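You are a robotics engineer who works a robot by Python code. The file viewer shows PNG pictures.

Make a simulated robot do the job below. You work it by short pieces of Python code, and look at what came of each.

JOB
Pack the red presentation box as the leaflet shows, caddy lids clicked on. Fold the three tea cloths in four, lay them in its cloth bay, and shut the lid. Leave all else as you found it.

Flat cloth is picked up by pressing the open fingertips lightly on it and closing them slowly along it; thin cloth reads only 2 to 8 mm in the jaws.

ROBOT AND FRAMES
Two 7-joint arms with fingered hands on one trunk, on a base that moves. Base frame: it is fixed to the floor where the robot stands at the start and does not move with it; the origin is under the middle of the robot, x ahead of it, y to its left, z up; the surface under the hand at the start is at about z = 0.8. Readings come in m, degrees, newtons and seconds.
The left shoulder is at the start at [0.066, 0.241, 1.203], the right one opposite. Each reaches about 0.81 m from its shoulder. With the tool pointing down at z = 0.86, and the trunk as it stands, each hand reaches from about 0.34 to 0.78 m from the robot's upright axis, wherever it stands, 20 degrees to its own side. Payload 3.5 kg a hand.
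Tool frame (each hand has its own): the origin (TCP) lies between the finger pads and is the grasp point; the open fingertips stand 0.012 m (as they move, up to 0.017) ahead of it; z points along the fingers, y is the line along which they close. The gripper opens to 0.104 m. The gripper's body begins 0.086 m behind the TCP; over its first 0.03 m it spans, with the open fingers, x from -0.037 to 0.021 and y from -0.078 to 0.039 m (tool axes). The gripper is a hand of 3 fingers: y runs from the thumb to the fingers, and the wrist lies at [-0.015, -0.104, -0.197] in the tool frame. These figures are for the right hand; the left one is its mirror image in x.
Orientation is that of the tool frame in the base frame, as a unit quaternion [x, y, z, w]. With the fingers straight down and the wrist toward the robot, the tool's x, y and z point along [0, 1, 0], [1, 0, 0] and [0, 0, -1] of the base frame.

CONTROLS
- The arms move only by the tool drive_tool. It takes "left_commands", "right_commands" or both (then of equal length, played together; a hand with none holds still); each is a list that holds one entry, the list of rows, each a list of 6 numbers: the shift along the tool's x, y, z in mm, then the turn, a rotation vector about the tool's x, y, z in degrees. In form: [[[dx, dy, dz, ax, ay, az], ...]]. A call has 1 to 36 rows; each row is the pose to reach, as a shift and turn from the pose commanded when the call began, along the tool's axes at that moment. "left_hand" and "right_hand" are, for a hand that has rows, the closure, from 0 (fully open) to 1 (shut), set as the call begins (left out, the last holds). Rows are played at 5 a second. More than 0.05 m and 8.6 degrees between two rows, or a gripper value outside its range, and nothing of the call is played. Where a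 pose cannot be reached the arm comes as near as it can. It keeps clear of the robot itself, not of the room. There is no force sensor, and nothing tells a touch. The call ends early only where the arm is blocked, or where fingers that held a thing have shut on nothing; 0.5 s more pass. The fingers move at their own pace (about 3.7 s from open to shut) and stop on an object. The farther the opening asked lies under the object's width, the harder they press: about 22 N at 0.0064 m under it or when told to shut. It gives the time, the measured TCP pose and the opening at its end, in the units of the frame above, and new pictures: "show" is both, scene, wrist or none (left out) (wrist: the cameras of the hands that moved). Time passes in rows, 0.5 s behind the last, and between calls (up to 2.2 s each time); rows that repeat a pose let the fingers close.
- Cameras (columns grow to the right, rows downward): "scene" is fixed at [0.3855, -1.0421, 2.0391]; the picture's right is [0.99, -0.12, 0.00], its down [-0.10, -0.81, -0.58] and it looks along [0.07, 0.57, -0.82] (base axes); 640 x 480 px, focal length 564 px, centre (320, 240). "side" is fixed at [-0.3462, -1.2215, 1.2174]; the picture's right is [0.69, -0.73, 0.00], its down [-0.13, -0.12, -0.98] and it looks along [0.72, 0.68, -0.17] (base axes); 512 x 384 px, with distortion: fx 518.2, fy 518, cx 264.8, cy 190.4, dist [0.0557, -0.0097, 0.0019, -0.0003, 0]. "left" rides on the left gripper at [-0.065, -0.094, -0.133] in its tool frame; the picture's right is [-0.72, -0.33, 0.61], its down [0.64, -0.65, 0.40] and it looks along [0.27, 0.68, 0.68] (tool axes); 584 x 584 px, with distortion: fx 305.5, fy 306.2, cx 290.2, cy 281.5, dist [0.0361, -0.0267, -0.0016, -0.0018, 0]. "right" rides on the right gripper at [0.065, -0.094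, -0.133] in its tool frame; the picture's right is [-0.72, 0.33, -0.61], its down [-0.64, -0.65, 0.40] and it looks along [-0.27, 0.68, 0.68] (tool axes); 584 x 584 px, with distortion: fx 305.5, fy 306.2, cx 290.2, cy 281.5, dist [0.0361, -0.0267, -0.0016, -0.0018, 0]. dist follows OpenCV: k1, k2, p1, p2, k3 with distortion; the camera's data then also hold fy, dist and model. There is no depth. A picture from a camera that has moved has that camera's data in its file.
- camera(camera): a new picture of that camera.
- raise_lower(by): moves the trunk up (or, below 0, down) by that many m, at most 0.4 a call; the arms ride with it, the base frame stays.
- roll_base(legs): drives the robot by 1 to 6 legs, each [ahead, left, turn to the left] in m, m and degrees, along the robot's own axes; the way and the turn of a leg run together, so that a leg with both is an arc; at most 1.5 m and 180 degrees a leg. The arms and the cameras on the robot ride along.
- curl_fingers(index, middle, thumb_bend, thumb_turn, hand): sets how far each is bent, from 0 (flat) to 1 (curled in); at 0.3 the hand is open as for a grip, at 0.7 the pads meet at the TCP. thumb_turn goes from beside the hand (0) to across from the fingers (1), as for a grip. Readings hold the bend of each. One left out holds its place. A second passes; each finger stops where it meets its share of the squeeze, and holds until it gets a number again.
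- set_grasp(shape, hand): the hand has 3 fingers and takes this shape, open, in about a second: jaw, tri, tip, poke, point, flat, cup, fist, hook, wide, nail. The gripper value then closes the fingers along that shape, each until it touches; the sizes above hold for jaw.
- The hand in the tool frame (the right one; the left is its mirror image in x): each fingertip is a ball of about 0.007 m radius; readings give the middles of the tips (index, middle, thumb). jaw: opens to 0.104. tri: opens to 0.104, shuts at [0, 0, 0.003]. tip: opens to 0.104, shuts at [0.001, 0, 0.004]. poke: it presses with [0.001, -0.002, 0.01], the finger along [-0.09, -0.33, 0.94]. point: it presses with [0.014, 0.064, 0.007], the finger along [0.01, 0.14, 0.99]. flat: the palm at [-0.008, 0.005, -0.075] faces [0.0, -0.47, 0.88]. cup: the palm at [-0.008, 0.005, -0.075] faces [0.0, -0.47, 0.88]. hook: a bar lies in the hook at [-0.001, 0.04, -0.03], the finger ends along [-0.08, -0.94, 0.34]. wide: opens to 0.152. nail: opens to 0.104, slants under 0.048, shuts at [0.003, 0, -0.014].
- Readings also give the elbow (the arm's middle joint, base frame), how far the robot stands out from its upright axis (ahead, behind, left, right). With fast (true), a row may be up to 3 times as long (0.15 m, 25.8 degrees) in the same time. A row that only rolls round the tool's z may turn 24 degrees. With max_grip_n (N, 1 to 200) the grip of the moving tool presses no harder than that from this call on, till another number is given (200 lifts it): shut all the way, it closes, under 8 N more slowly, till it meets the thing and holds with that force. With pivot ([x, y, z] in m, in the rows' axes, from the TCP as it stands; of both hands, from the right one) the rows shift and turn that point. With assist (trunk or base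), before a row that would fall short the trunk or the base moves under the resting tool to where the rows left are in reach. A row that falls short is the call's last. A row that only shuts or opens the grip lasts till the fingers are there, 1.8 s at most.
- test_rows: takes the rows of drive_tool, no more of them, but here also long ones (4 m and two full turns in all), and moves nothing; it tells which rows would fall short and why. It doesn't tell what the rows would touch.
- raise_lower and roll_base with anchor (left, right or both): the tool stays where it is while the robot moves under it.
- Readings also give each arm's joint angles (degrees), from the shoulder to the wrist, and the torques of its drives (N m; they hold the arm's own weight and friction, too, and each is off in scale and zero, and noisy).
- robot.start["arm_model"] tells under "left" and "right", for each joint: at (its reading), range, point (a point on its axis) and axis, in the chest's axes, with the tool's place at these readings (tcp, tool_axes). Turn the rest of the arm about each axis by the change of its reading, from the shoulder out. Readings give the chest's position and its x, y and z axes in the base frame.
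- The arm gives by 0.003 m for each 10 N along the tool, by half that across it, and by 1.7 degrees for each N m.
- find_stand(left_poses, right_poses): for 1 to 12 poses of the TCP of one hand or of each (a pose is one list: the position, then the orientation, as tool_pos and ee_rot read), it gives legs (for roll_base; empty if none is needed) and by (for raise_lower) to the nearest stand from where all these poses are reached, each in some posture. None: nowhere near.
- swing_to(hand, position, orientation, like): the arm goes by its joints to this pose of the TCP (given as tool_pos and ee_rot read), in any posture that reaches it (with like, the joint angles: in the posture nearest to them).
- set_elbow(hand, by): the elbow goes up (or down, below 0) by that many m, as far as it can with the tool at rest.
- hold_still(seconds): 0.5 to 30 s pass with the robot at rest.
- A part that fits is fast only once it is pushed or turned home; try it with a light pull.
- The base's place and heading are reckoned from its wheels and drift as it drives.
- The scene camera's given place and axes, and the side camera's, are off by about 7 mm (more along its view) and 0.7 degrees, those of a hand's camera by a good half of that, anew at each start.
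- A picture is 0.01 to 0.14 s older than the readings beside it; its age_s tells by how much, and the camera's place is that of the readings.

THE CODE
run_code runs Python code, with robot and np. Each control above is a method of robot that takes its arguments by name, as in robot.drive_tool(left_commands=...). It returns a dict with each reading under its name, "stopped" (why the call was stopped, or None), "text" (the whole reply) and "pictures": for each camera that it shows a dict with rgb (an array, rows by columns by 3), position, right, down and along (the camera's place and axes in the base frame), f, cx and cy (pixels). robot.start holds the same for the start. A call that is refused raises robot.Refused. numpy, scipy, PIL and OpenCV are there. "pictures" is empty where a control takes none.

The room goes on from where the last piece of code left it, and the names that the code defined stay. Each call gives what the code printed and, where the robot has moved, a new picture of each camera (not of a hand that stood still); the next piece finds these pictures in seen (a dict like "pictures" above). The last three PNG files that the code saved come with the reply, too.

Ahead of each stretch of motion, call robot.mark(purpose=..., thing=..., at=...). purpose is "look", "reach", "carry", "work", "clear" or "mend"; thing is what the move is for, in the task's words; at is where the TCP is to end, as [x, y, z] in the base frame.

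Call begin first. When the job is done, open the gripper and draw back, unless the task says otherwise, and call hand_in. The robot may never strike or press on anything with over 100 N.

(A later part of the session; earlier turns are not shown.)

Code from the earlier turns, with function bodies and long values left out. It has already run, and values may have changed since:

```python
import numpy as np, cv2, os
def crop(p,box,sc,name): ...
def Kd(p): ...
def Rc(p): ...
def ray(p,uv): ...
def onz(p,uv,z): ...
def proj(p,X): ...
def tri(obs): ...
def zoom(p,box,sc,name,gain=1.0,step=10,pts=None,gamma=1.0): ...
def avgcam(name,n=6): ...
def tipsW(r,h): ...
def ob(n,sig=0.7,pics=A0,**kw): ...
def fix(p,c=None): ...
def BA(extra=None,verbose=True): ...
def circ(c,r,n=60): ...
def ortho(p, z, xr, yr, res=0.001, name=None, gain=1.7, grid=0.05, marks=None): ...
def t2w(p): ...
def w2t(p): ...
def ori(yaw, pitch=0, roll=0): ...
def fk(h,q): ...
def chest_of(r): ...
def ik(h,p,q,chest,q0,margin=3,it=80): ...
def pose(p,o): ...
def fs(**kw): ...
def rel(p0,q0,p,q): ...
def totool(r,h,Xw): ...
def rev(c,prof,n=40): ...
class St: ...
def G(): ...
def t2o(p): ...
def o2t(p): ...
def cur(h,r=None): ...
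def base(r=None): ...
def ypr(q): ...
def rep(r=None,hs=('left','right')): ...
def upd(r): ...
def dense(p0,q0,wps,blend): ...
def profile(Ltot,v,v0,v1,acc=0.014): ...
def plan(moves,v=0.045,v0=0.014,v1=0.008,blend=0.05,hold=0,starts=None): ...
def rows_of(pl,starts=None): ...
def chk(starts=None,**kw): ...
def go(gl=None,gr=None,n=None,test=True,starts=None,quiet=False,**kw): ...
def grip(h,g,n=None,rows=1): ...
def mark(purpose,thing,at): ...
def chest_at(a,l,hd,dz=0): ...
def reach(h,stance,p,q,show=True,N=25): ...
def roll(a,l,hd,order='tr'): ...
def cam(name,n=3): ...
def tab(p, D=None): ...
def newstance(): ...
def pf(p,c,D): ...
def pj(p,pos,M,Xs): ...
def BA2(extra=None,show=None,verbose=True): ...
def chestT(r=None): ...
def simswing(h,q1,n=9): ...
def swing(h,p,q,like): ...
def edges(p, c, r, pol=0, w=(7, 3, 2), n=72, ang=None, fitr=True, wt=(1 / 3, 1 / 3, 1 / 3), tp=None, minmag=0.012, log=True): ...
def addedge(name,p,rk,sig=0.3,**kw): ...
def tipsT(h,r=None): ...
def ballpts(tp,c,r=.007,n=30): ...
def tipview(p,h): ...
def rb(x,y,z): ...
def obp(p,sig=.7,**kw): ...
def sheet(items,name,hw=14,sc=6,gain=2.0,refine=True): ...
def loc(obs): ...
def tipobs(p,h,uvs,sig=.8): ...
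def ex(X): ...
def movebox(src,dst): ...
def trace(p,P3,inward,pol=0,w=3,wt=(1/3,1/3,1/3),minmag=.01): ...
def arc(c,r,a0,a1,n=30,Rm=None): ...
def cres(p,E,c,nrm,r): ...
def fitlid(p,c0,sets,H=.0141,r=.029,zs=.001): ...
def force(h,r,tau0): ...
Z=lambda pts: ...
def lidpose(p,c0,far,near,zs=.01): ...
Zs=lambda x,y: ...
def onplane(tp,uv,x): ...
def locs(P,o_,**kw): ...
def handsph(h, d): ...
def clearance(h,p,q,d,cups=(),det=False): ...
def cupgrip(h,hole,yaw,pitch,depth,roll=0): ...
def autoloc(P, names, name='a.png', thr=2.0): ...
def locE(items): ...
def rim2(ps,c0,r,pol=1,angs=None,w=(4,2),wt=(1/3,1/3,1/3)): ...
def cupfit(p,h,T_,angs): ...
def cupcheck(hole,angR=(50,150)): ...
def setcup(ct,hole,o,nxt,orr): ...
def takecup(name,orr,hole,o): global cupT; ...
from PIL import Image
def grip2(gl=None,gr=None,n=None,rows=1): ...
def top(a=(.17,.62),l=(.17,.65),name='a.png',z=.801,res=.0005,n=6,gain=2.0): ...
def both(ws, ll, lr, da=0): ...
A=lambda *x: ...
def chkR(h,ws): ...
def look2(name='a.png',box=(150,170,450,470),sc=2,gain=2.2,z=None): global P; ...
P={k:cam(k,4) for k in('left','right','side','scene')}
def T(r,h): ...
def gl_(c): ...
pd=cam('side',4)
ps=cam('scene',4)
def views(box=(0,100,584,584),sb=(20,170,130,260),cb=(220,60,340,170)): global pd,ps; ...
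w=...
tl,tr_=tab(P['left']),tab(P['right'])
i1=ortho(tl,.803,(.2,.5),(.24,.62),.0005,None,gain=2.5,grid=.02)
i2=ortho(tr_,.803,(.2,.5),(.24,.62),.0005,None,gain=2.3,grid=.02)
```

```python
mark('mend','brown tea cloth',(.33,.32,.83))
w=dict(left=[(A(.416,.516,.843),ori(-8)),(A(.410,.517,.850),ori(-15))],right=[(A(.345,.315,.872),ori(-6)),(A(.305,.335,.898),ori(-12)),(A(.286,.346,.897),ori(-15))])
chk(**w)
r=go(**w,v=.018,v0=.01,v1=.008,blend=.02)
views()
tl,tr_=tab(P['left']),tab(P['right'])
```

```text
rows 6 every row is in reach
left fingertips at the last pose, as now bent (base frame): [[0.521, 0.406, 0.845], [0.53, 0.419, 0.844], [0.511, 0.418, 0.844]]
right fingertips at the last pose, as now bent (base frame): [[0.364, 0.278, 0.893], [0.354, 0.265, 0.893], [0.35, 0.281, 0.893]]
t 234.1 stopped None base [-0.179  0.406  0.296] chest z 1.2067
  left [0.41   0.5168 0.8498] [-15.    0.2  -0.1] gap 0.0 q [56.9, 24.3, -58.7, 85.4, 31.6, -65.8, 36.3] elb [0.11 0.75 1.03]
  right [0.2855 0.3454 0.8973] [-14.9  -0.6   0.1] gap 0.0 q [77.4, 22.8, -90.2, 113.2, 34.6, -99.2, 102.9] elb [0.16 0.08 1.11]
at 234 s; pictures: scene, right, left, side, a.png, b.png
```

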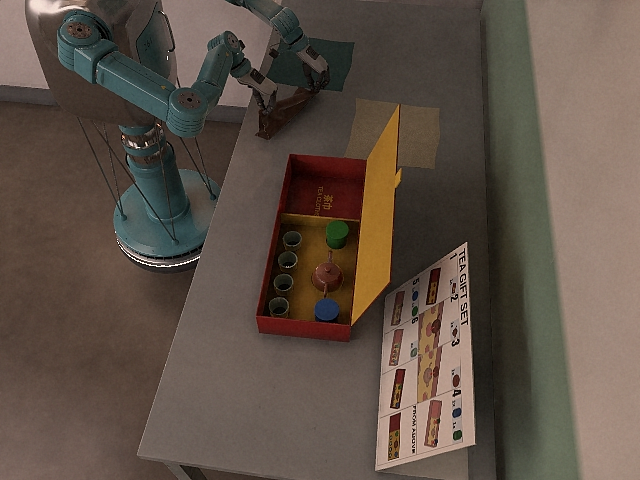

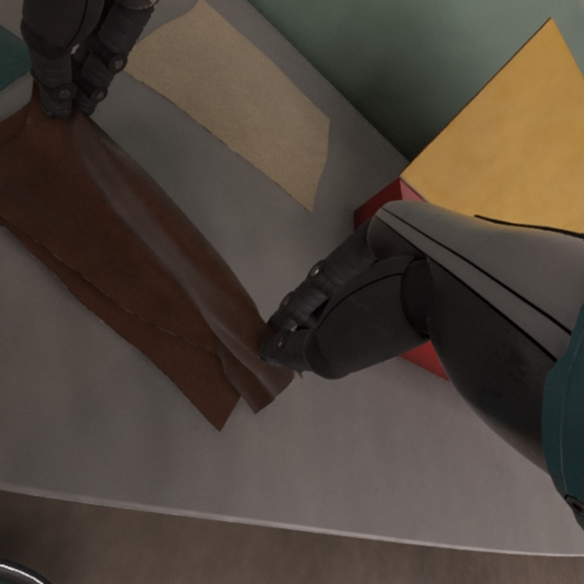

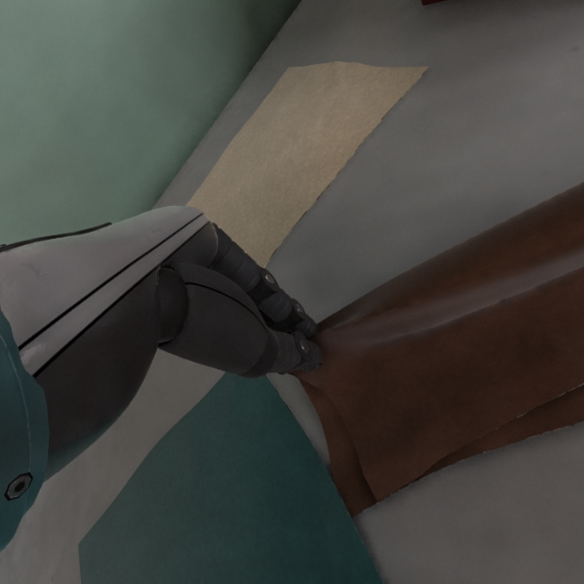

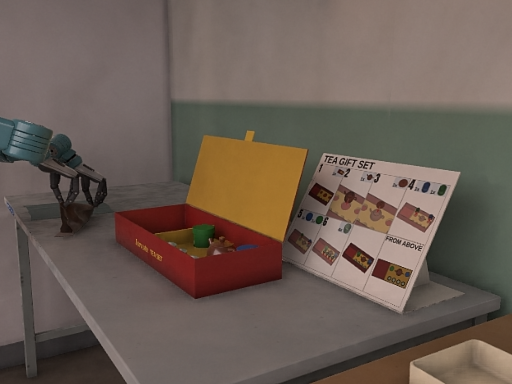

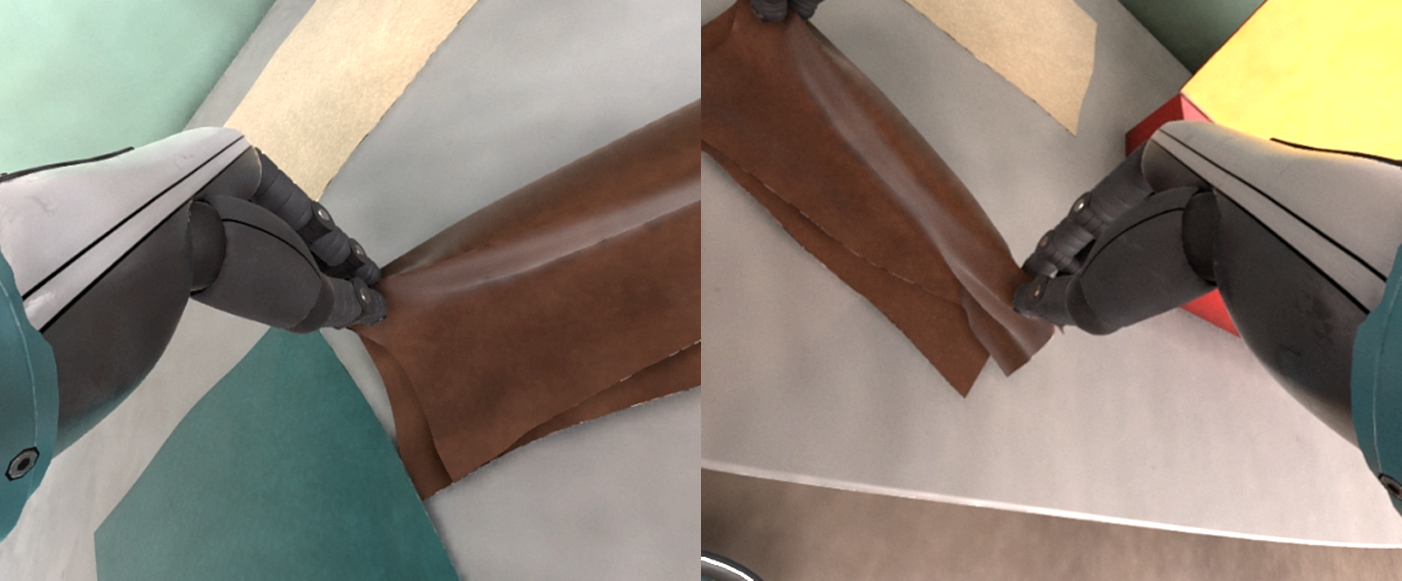

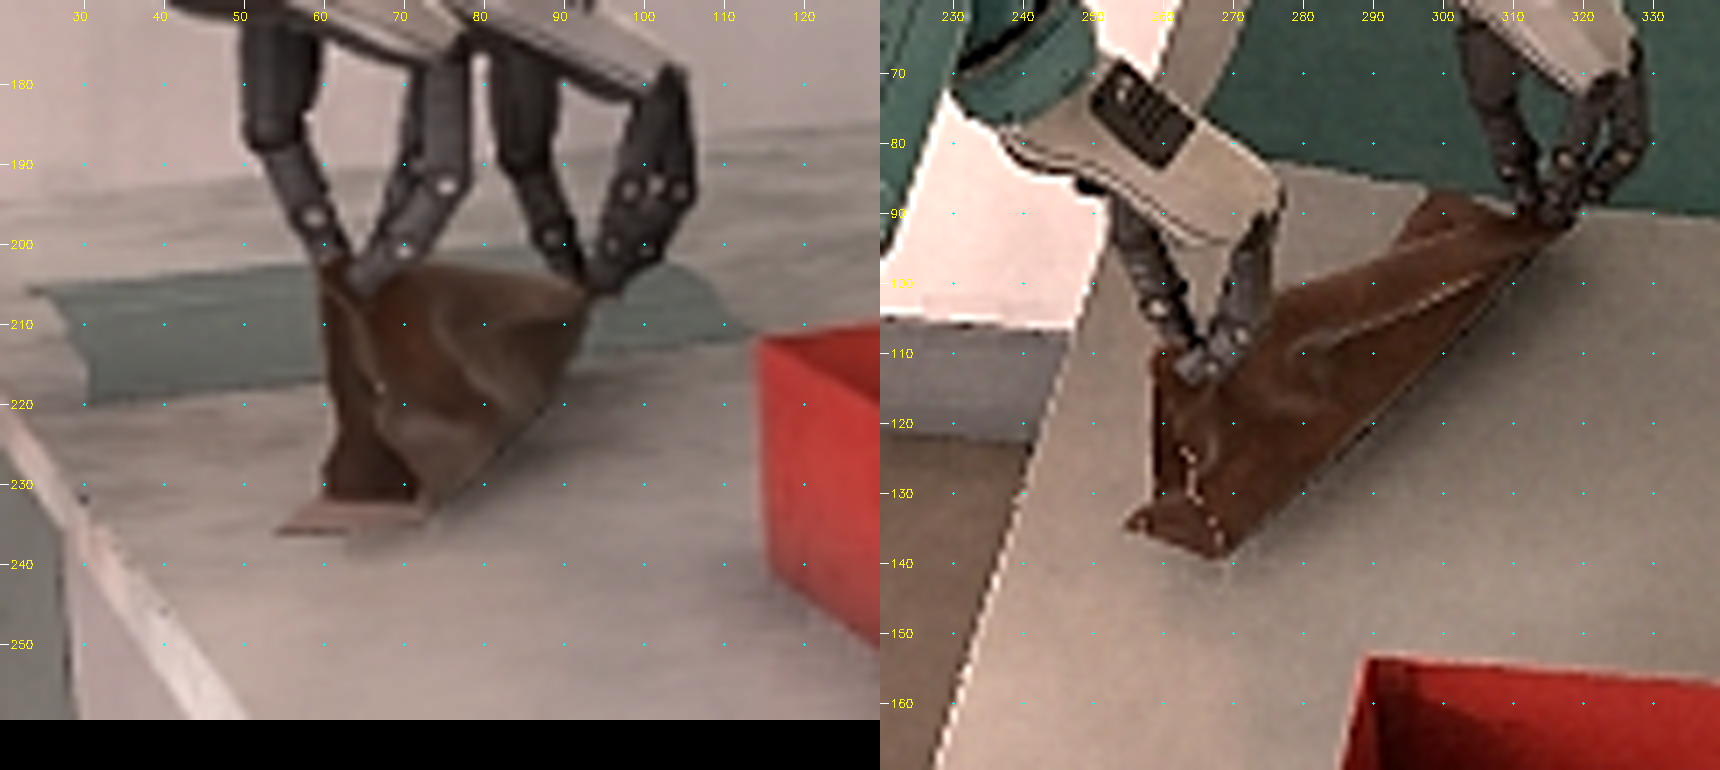

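```python
w=dict(left=[(A(.412,.518,.843),ori(-16)),(A(.418,.517,.834),ori(-18)),(A(.424,.515,.824),ori(-18))],right=[(A(.297,.345,.878),ori(-16)),(A(.316,.335,.853),ori(-18)),(A(.331,.324,.826),ori(-18))])
r=go(**w,v=.014,v0=.008,v1=.006,blend=.02)
views()
tl,tr_=tab(P['left']),tab(P['right'])
def ortho2(a=(.2,.5),l=(.24,.62),z=.803,name='c.png',res=.0005):
    i1=ortho(tab(P['left']),z,a,l,res,None,gain=2.5,grid=.02); i2=ortho(tab(P['right']),z,a,l,res,None,gain=2.3,grid=.02)
    Image.fromarray(np.hstack([i1,i2])).save(name)
ortho2()
```

```text
t 236.4 stopped None base [-0.179  0.406  0.296] chest z 1.2068
  left [0.4242 0.5151 0.8239] [-18.1  -0.2  -0.1] gap 0.0 q [57.0, 21.8, -59.5, 76.9, 33.8, -59.4, 30.2] elb [0.11 0.74 1.03]
  right [0.3316 0.3236 0.8259] [-17.8   0.5  -0. ] gap 0.0 q [72.6, 22.6, -94.3, 98.4, 27.9, -86.6, 101.6] elb [0.15 0.08 1.08]
at 236 s; pictures: scene, right, left, side, a.png, b.png, c.png
```

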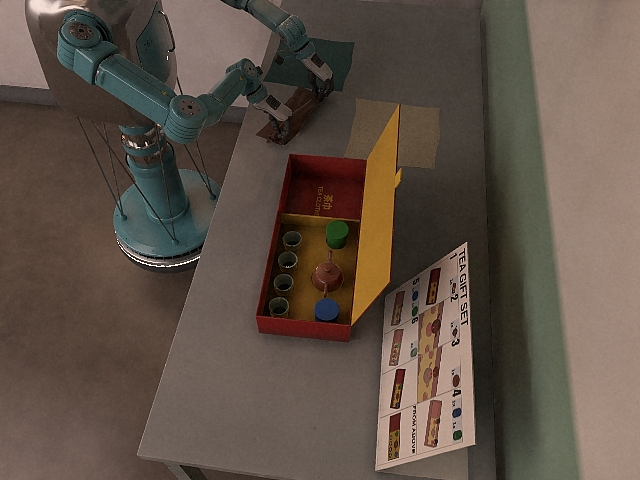

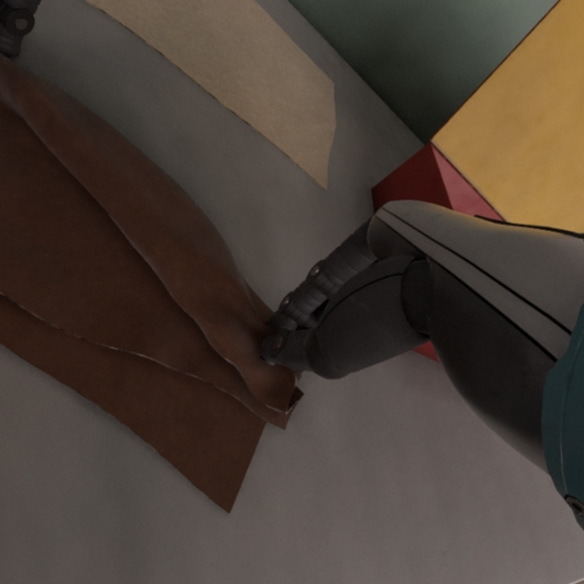

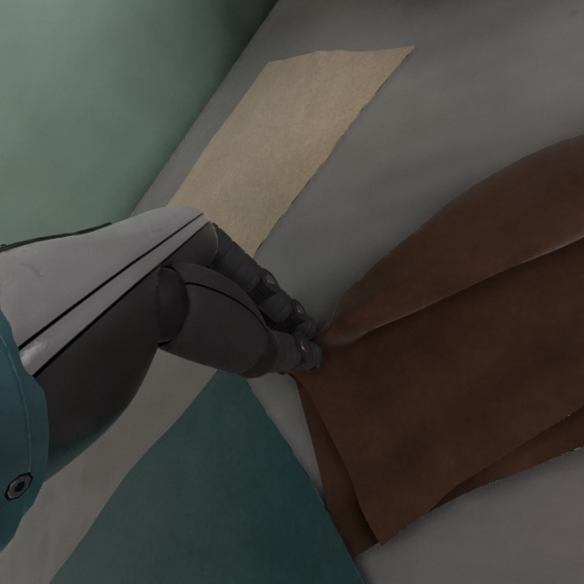

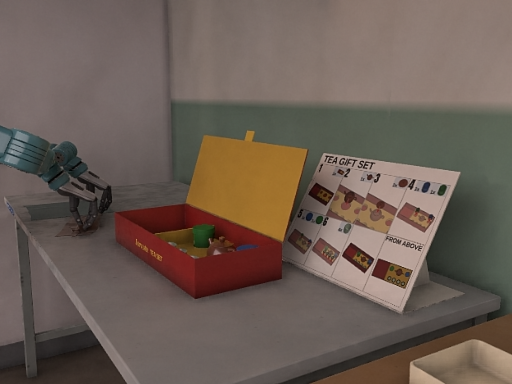

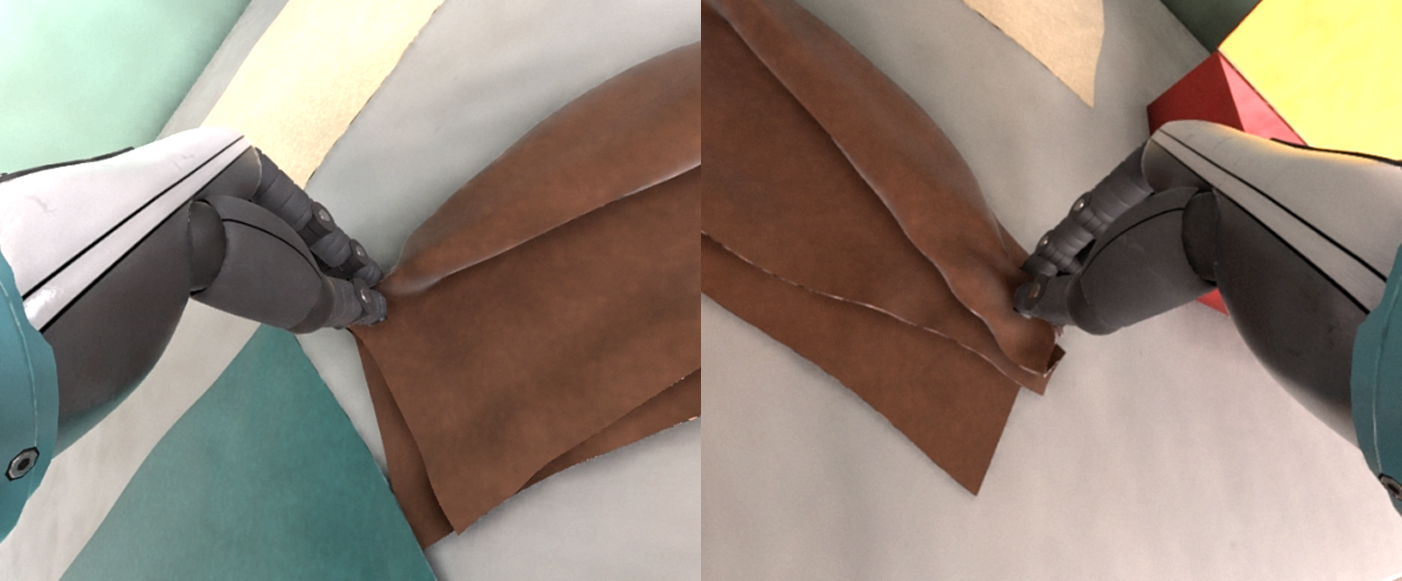

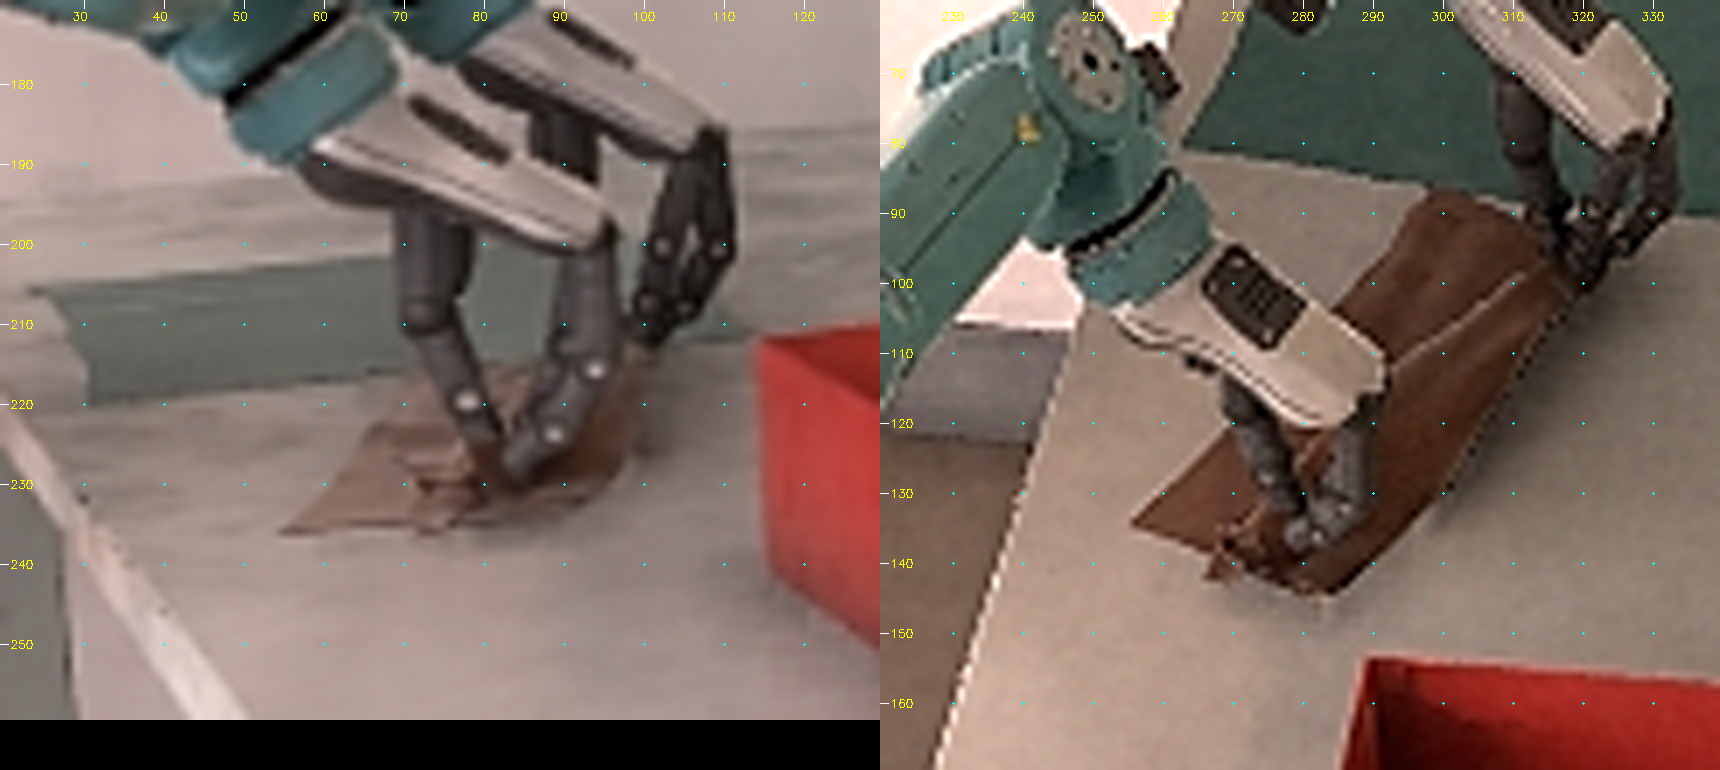

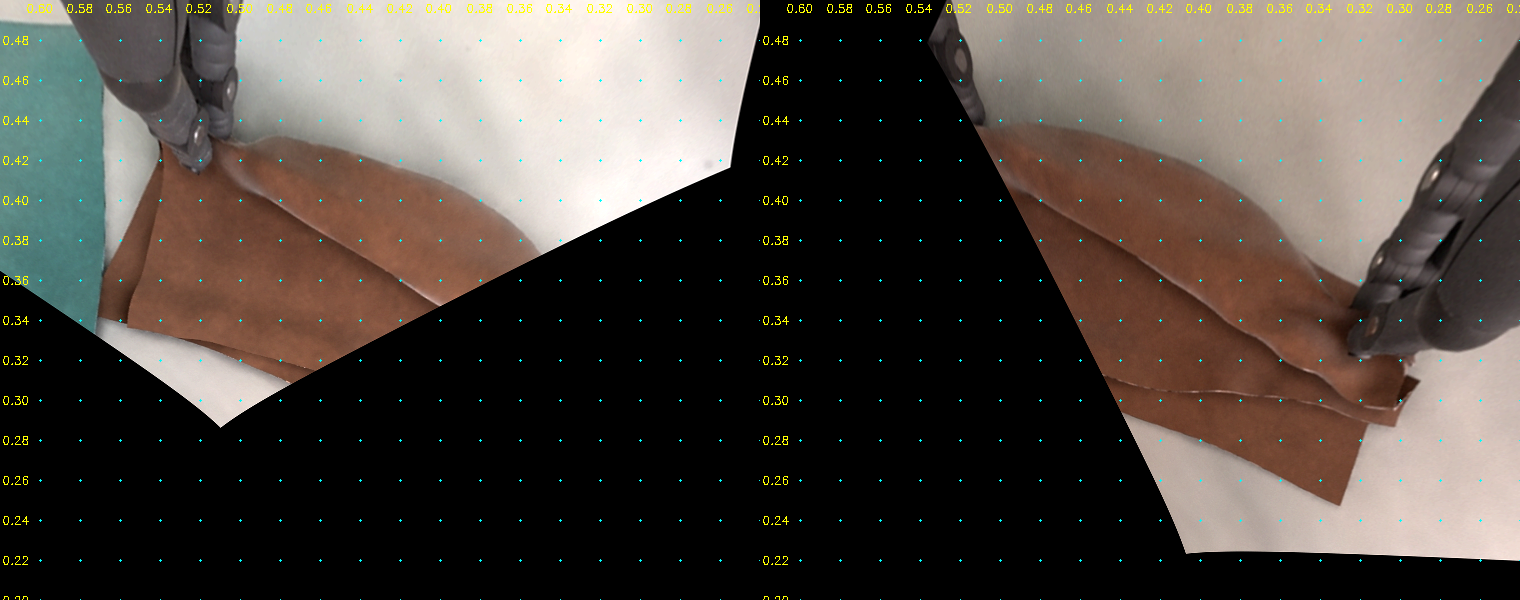

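```python
w=dict(left=[(A(.408,.521,.858),ori(-19)),(A(.385,.529,.882),ori(-20)),(A(.368,.534,.892),ori(-20))],right=[(A(.315,.332,.87),ori(-19)),(A(.287,.346,.912),ori(-20)),(A(.264,.353,.923),ori(-20))])
chk(**w)
r=go(**w,v=.022,v0=.01,v1=.008,blend=.02)
views()
```

```text
rows 6 every row is in reach
left fingertips at the last pose, as now bent (base frame): [[0.482, 0.432, 0.888], [0.493, 0.445, 0.887], [0.475, 0.445, 0.887]]
right fingertips at the last pose, as now bent (base frame): [[0.345, 0.29, 0.92], [0.334, 0.278, 0.92], [0.331, 0.295, 0.92]]
t 238.4 stopped None base [-0.179  0.406  0.296] chest z 1.2074
  left [0.3675 0.5343 0.8918] [-19.6   0.3  -0. ] gap 0.0 q [56.7, 33.2, -57.5, 101.4, 37.1, -71.6, 36.1] elb [0.09 0.79 1.04]
  right [0.2644 0.3537 0.9238] [-20.   -0.1  -0.2] gap 0.0 q [81.7, 19.3, -91.3, 116.3, 40.3, -106.9, 112.1] elb [0.17 0.1  1.12]
at 239 s; pictures: scene, right, left, side, a.png, b.png
```

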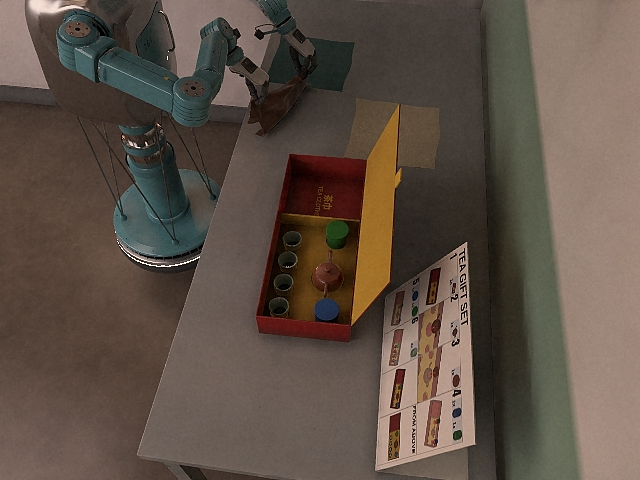

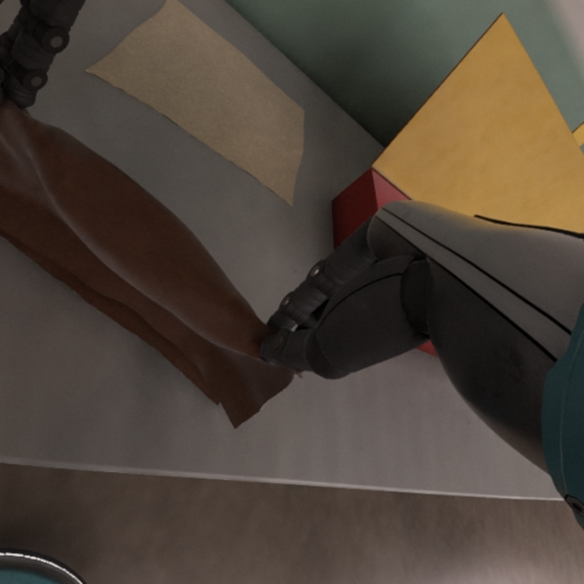

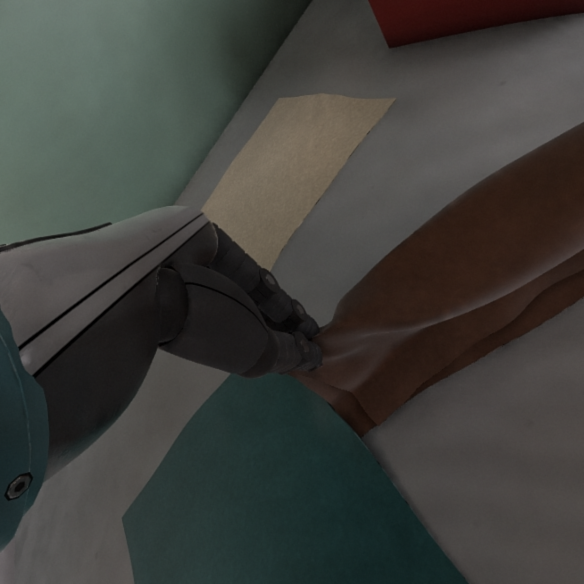

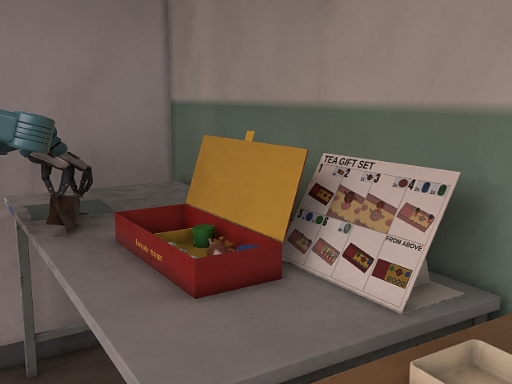

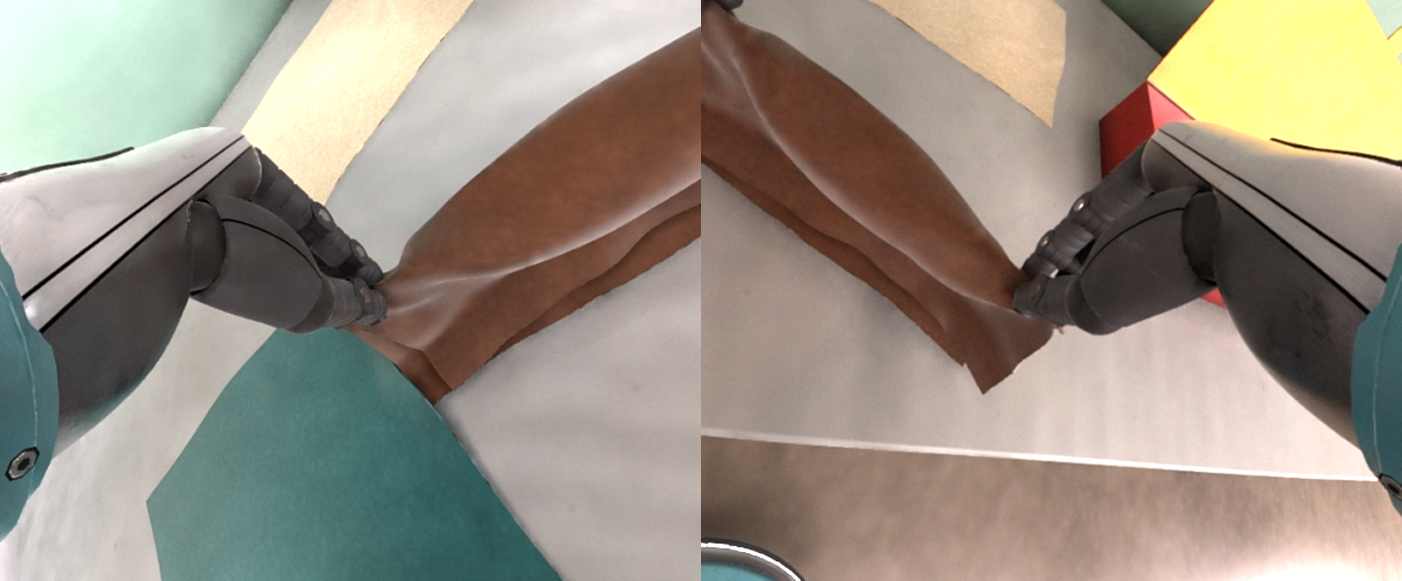

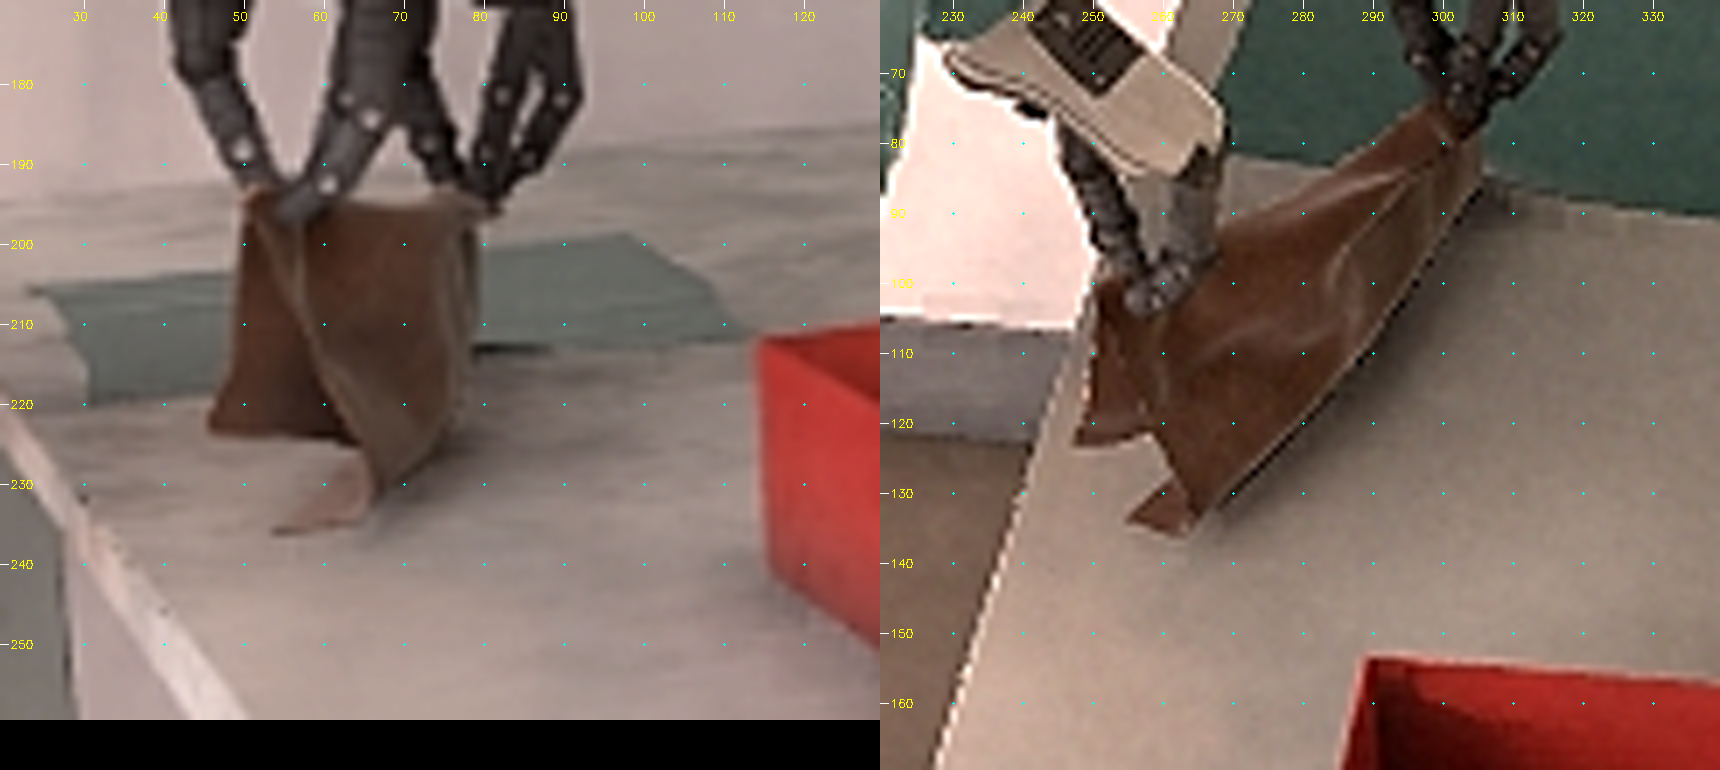

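```python
tl,tr_=tab(P['left']),tab(P['right'])
print('RT',tri([(tr_,(235,429)),(tab(pd),(45.3,223.3)),(tab(ps),(247,123))]))
print('RB',tri([(tab(pd),(53.5,236)),(tab(ps),(254,134))]),onz(tab(ps),(254,134),.801))
print('LT',onz(tl,(376,426),.806),'LB',onz(tl,(363,437),.802))
zoom(P['right'],(0,200,320,450),4,'a.png',gain=2.6,step=20);zoom(P['left'],(300,230,584,470),4,'b.png',gain=2.8,step=20);
```

```text
RT (array([0.22408041, 0.334056  , 0.84153134]), [array([ 0.4, -0.8]), array([-0. ,  0.2]), array([-0.1, -0.2])])
RB (array([0.24326405, 0.32924893, 0.80193362]), [array([0.1, 0. ]), array([-0., -0.])]) [0.24311917 0.33005813 0.801     ]
LT [0.33578225 0.55865588 0.806     ] LB [0.34018661 0.57191296 0.802     ]
at 239 s; pictures: a.png, b.png
```

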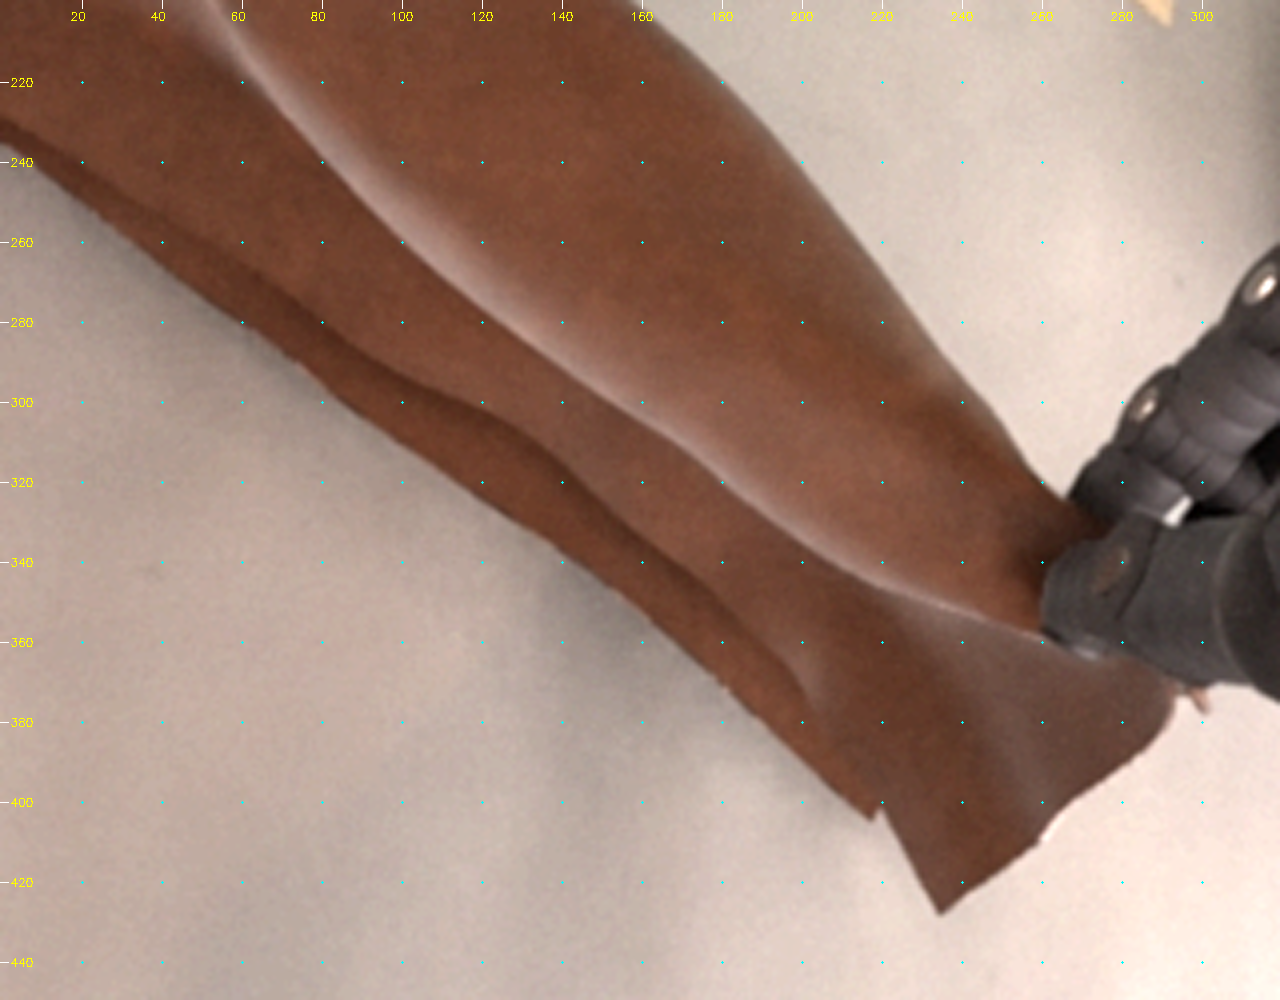

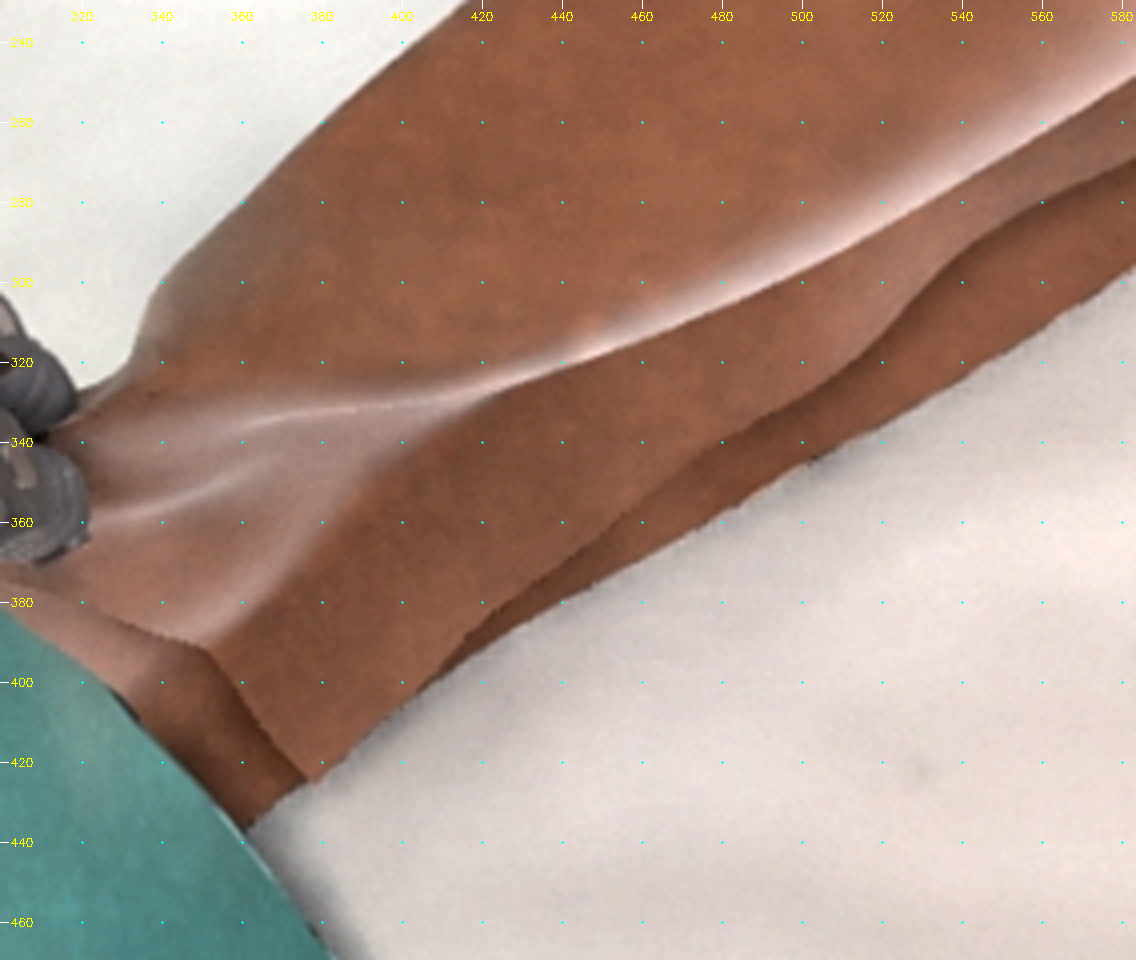

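```python
w=dict(left=[(A(.380,.531,.884),ori(-20)),(A(.405,.523,.86),ori(-20)),(A(.424,.516,.826),ori(-20))],right=[(A(.277,.349,.884),ori(-20)),(A(.304,.337,.858),ori(-20)),(A(.326,.326,.828),ori(-20))])
r=go(**w,v=.016,v0=.01,v1=.006,blend=.02)
views(); ortho2()
```

```text
t 240.8 stopped None base [-0.179  0.406  0.296] chest z 1.2077
  left [0.424  0.5155 0.8259] [-20.3   0.1  -0.1] gap 0.0 q [57.2, 22.4, -59.8, 76.9, 35.6, -58.2, 27.6] elb [0.11 0.74 1.03]
  right [0.3262 0.3259 0.8275] [-20.   -0.1   0.3] gap 0.0 q [74.9, 21.8, -97.2, 98.8, 30.5, -87.2, 106.0] elb [0.15 0.08 1.09]
at 241 s; pictures: scene, right, left, side, a.png, b.png, c.png
```

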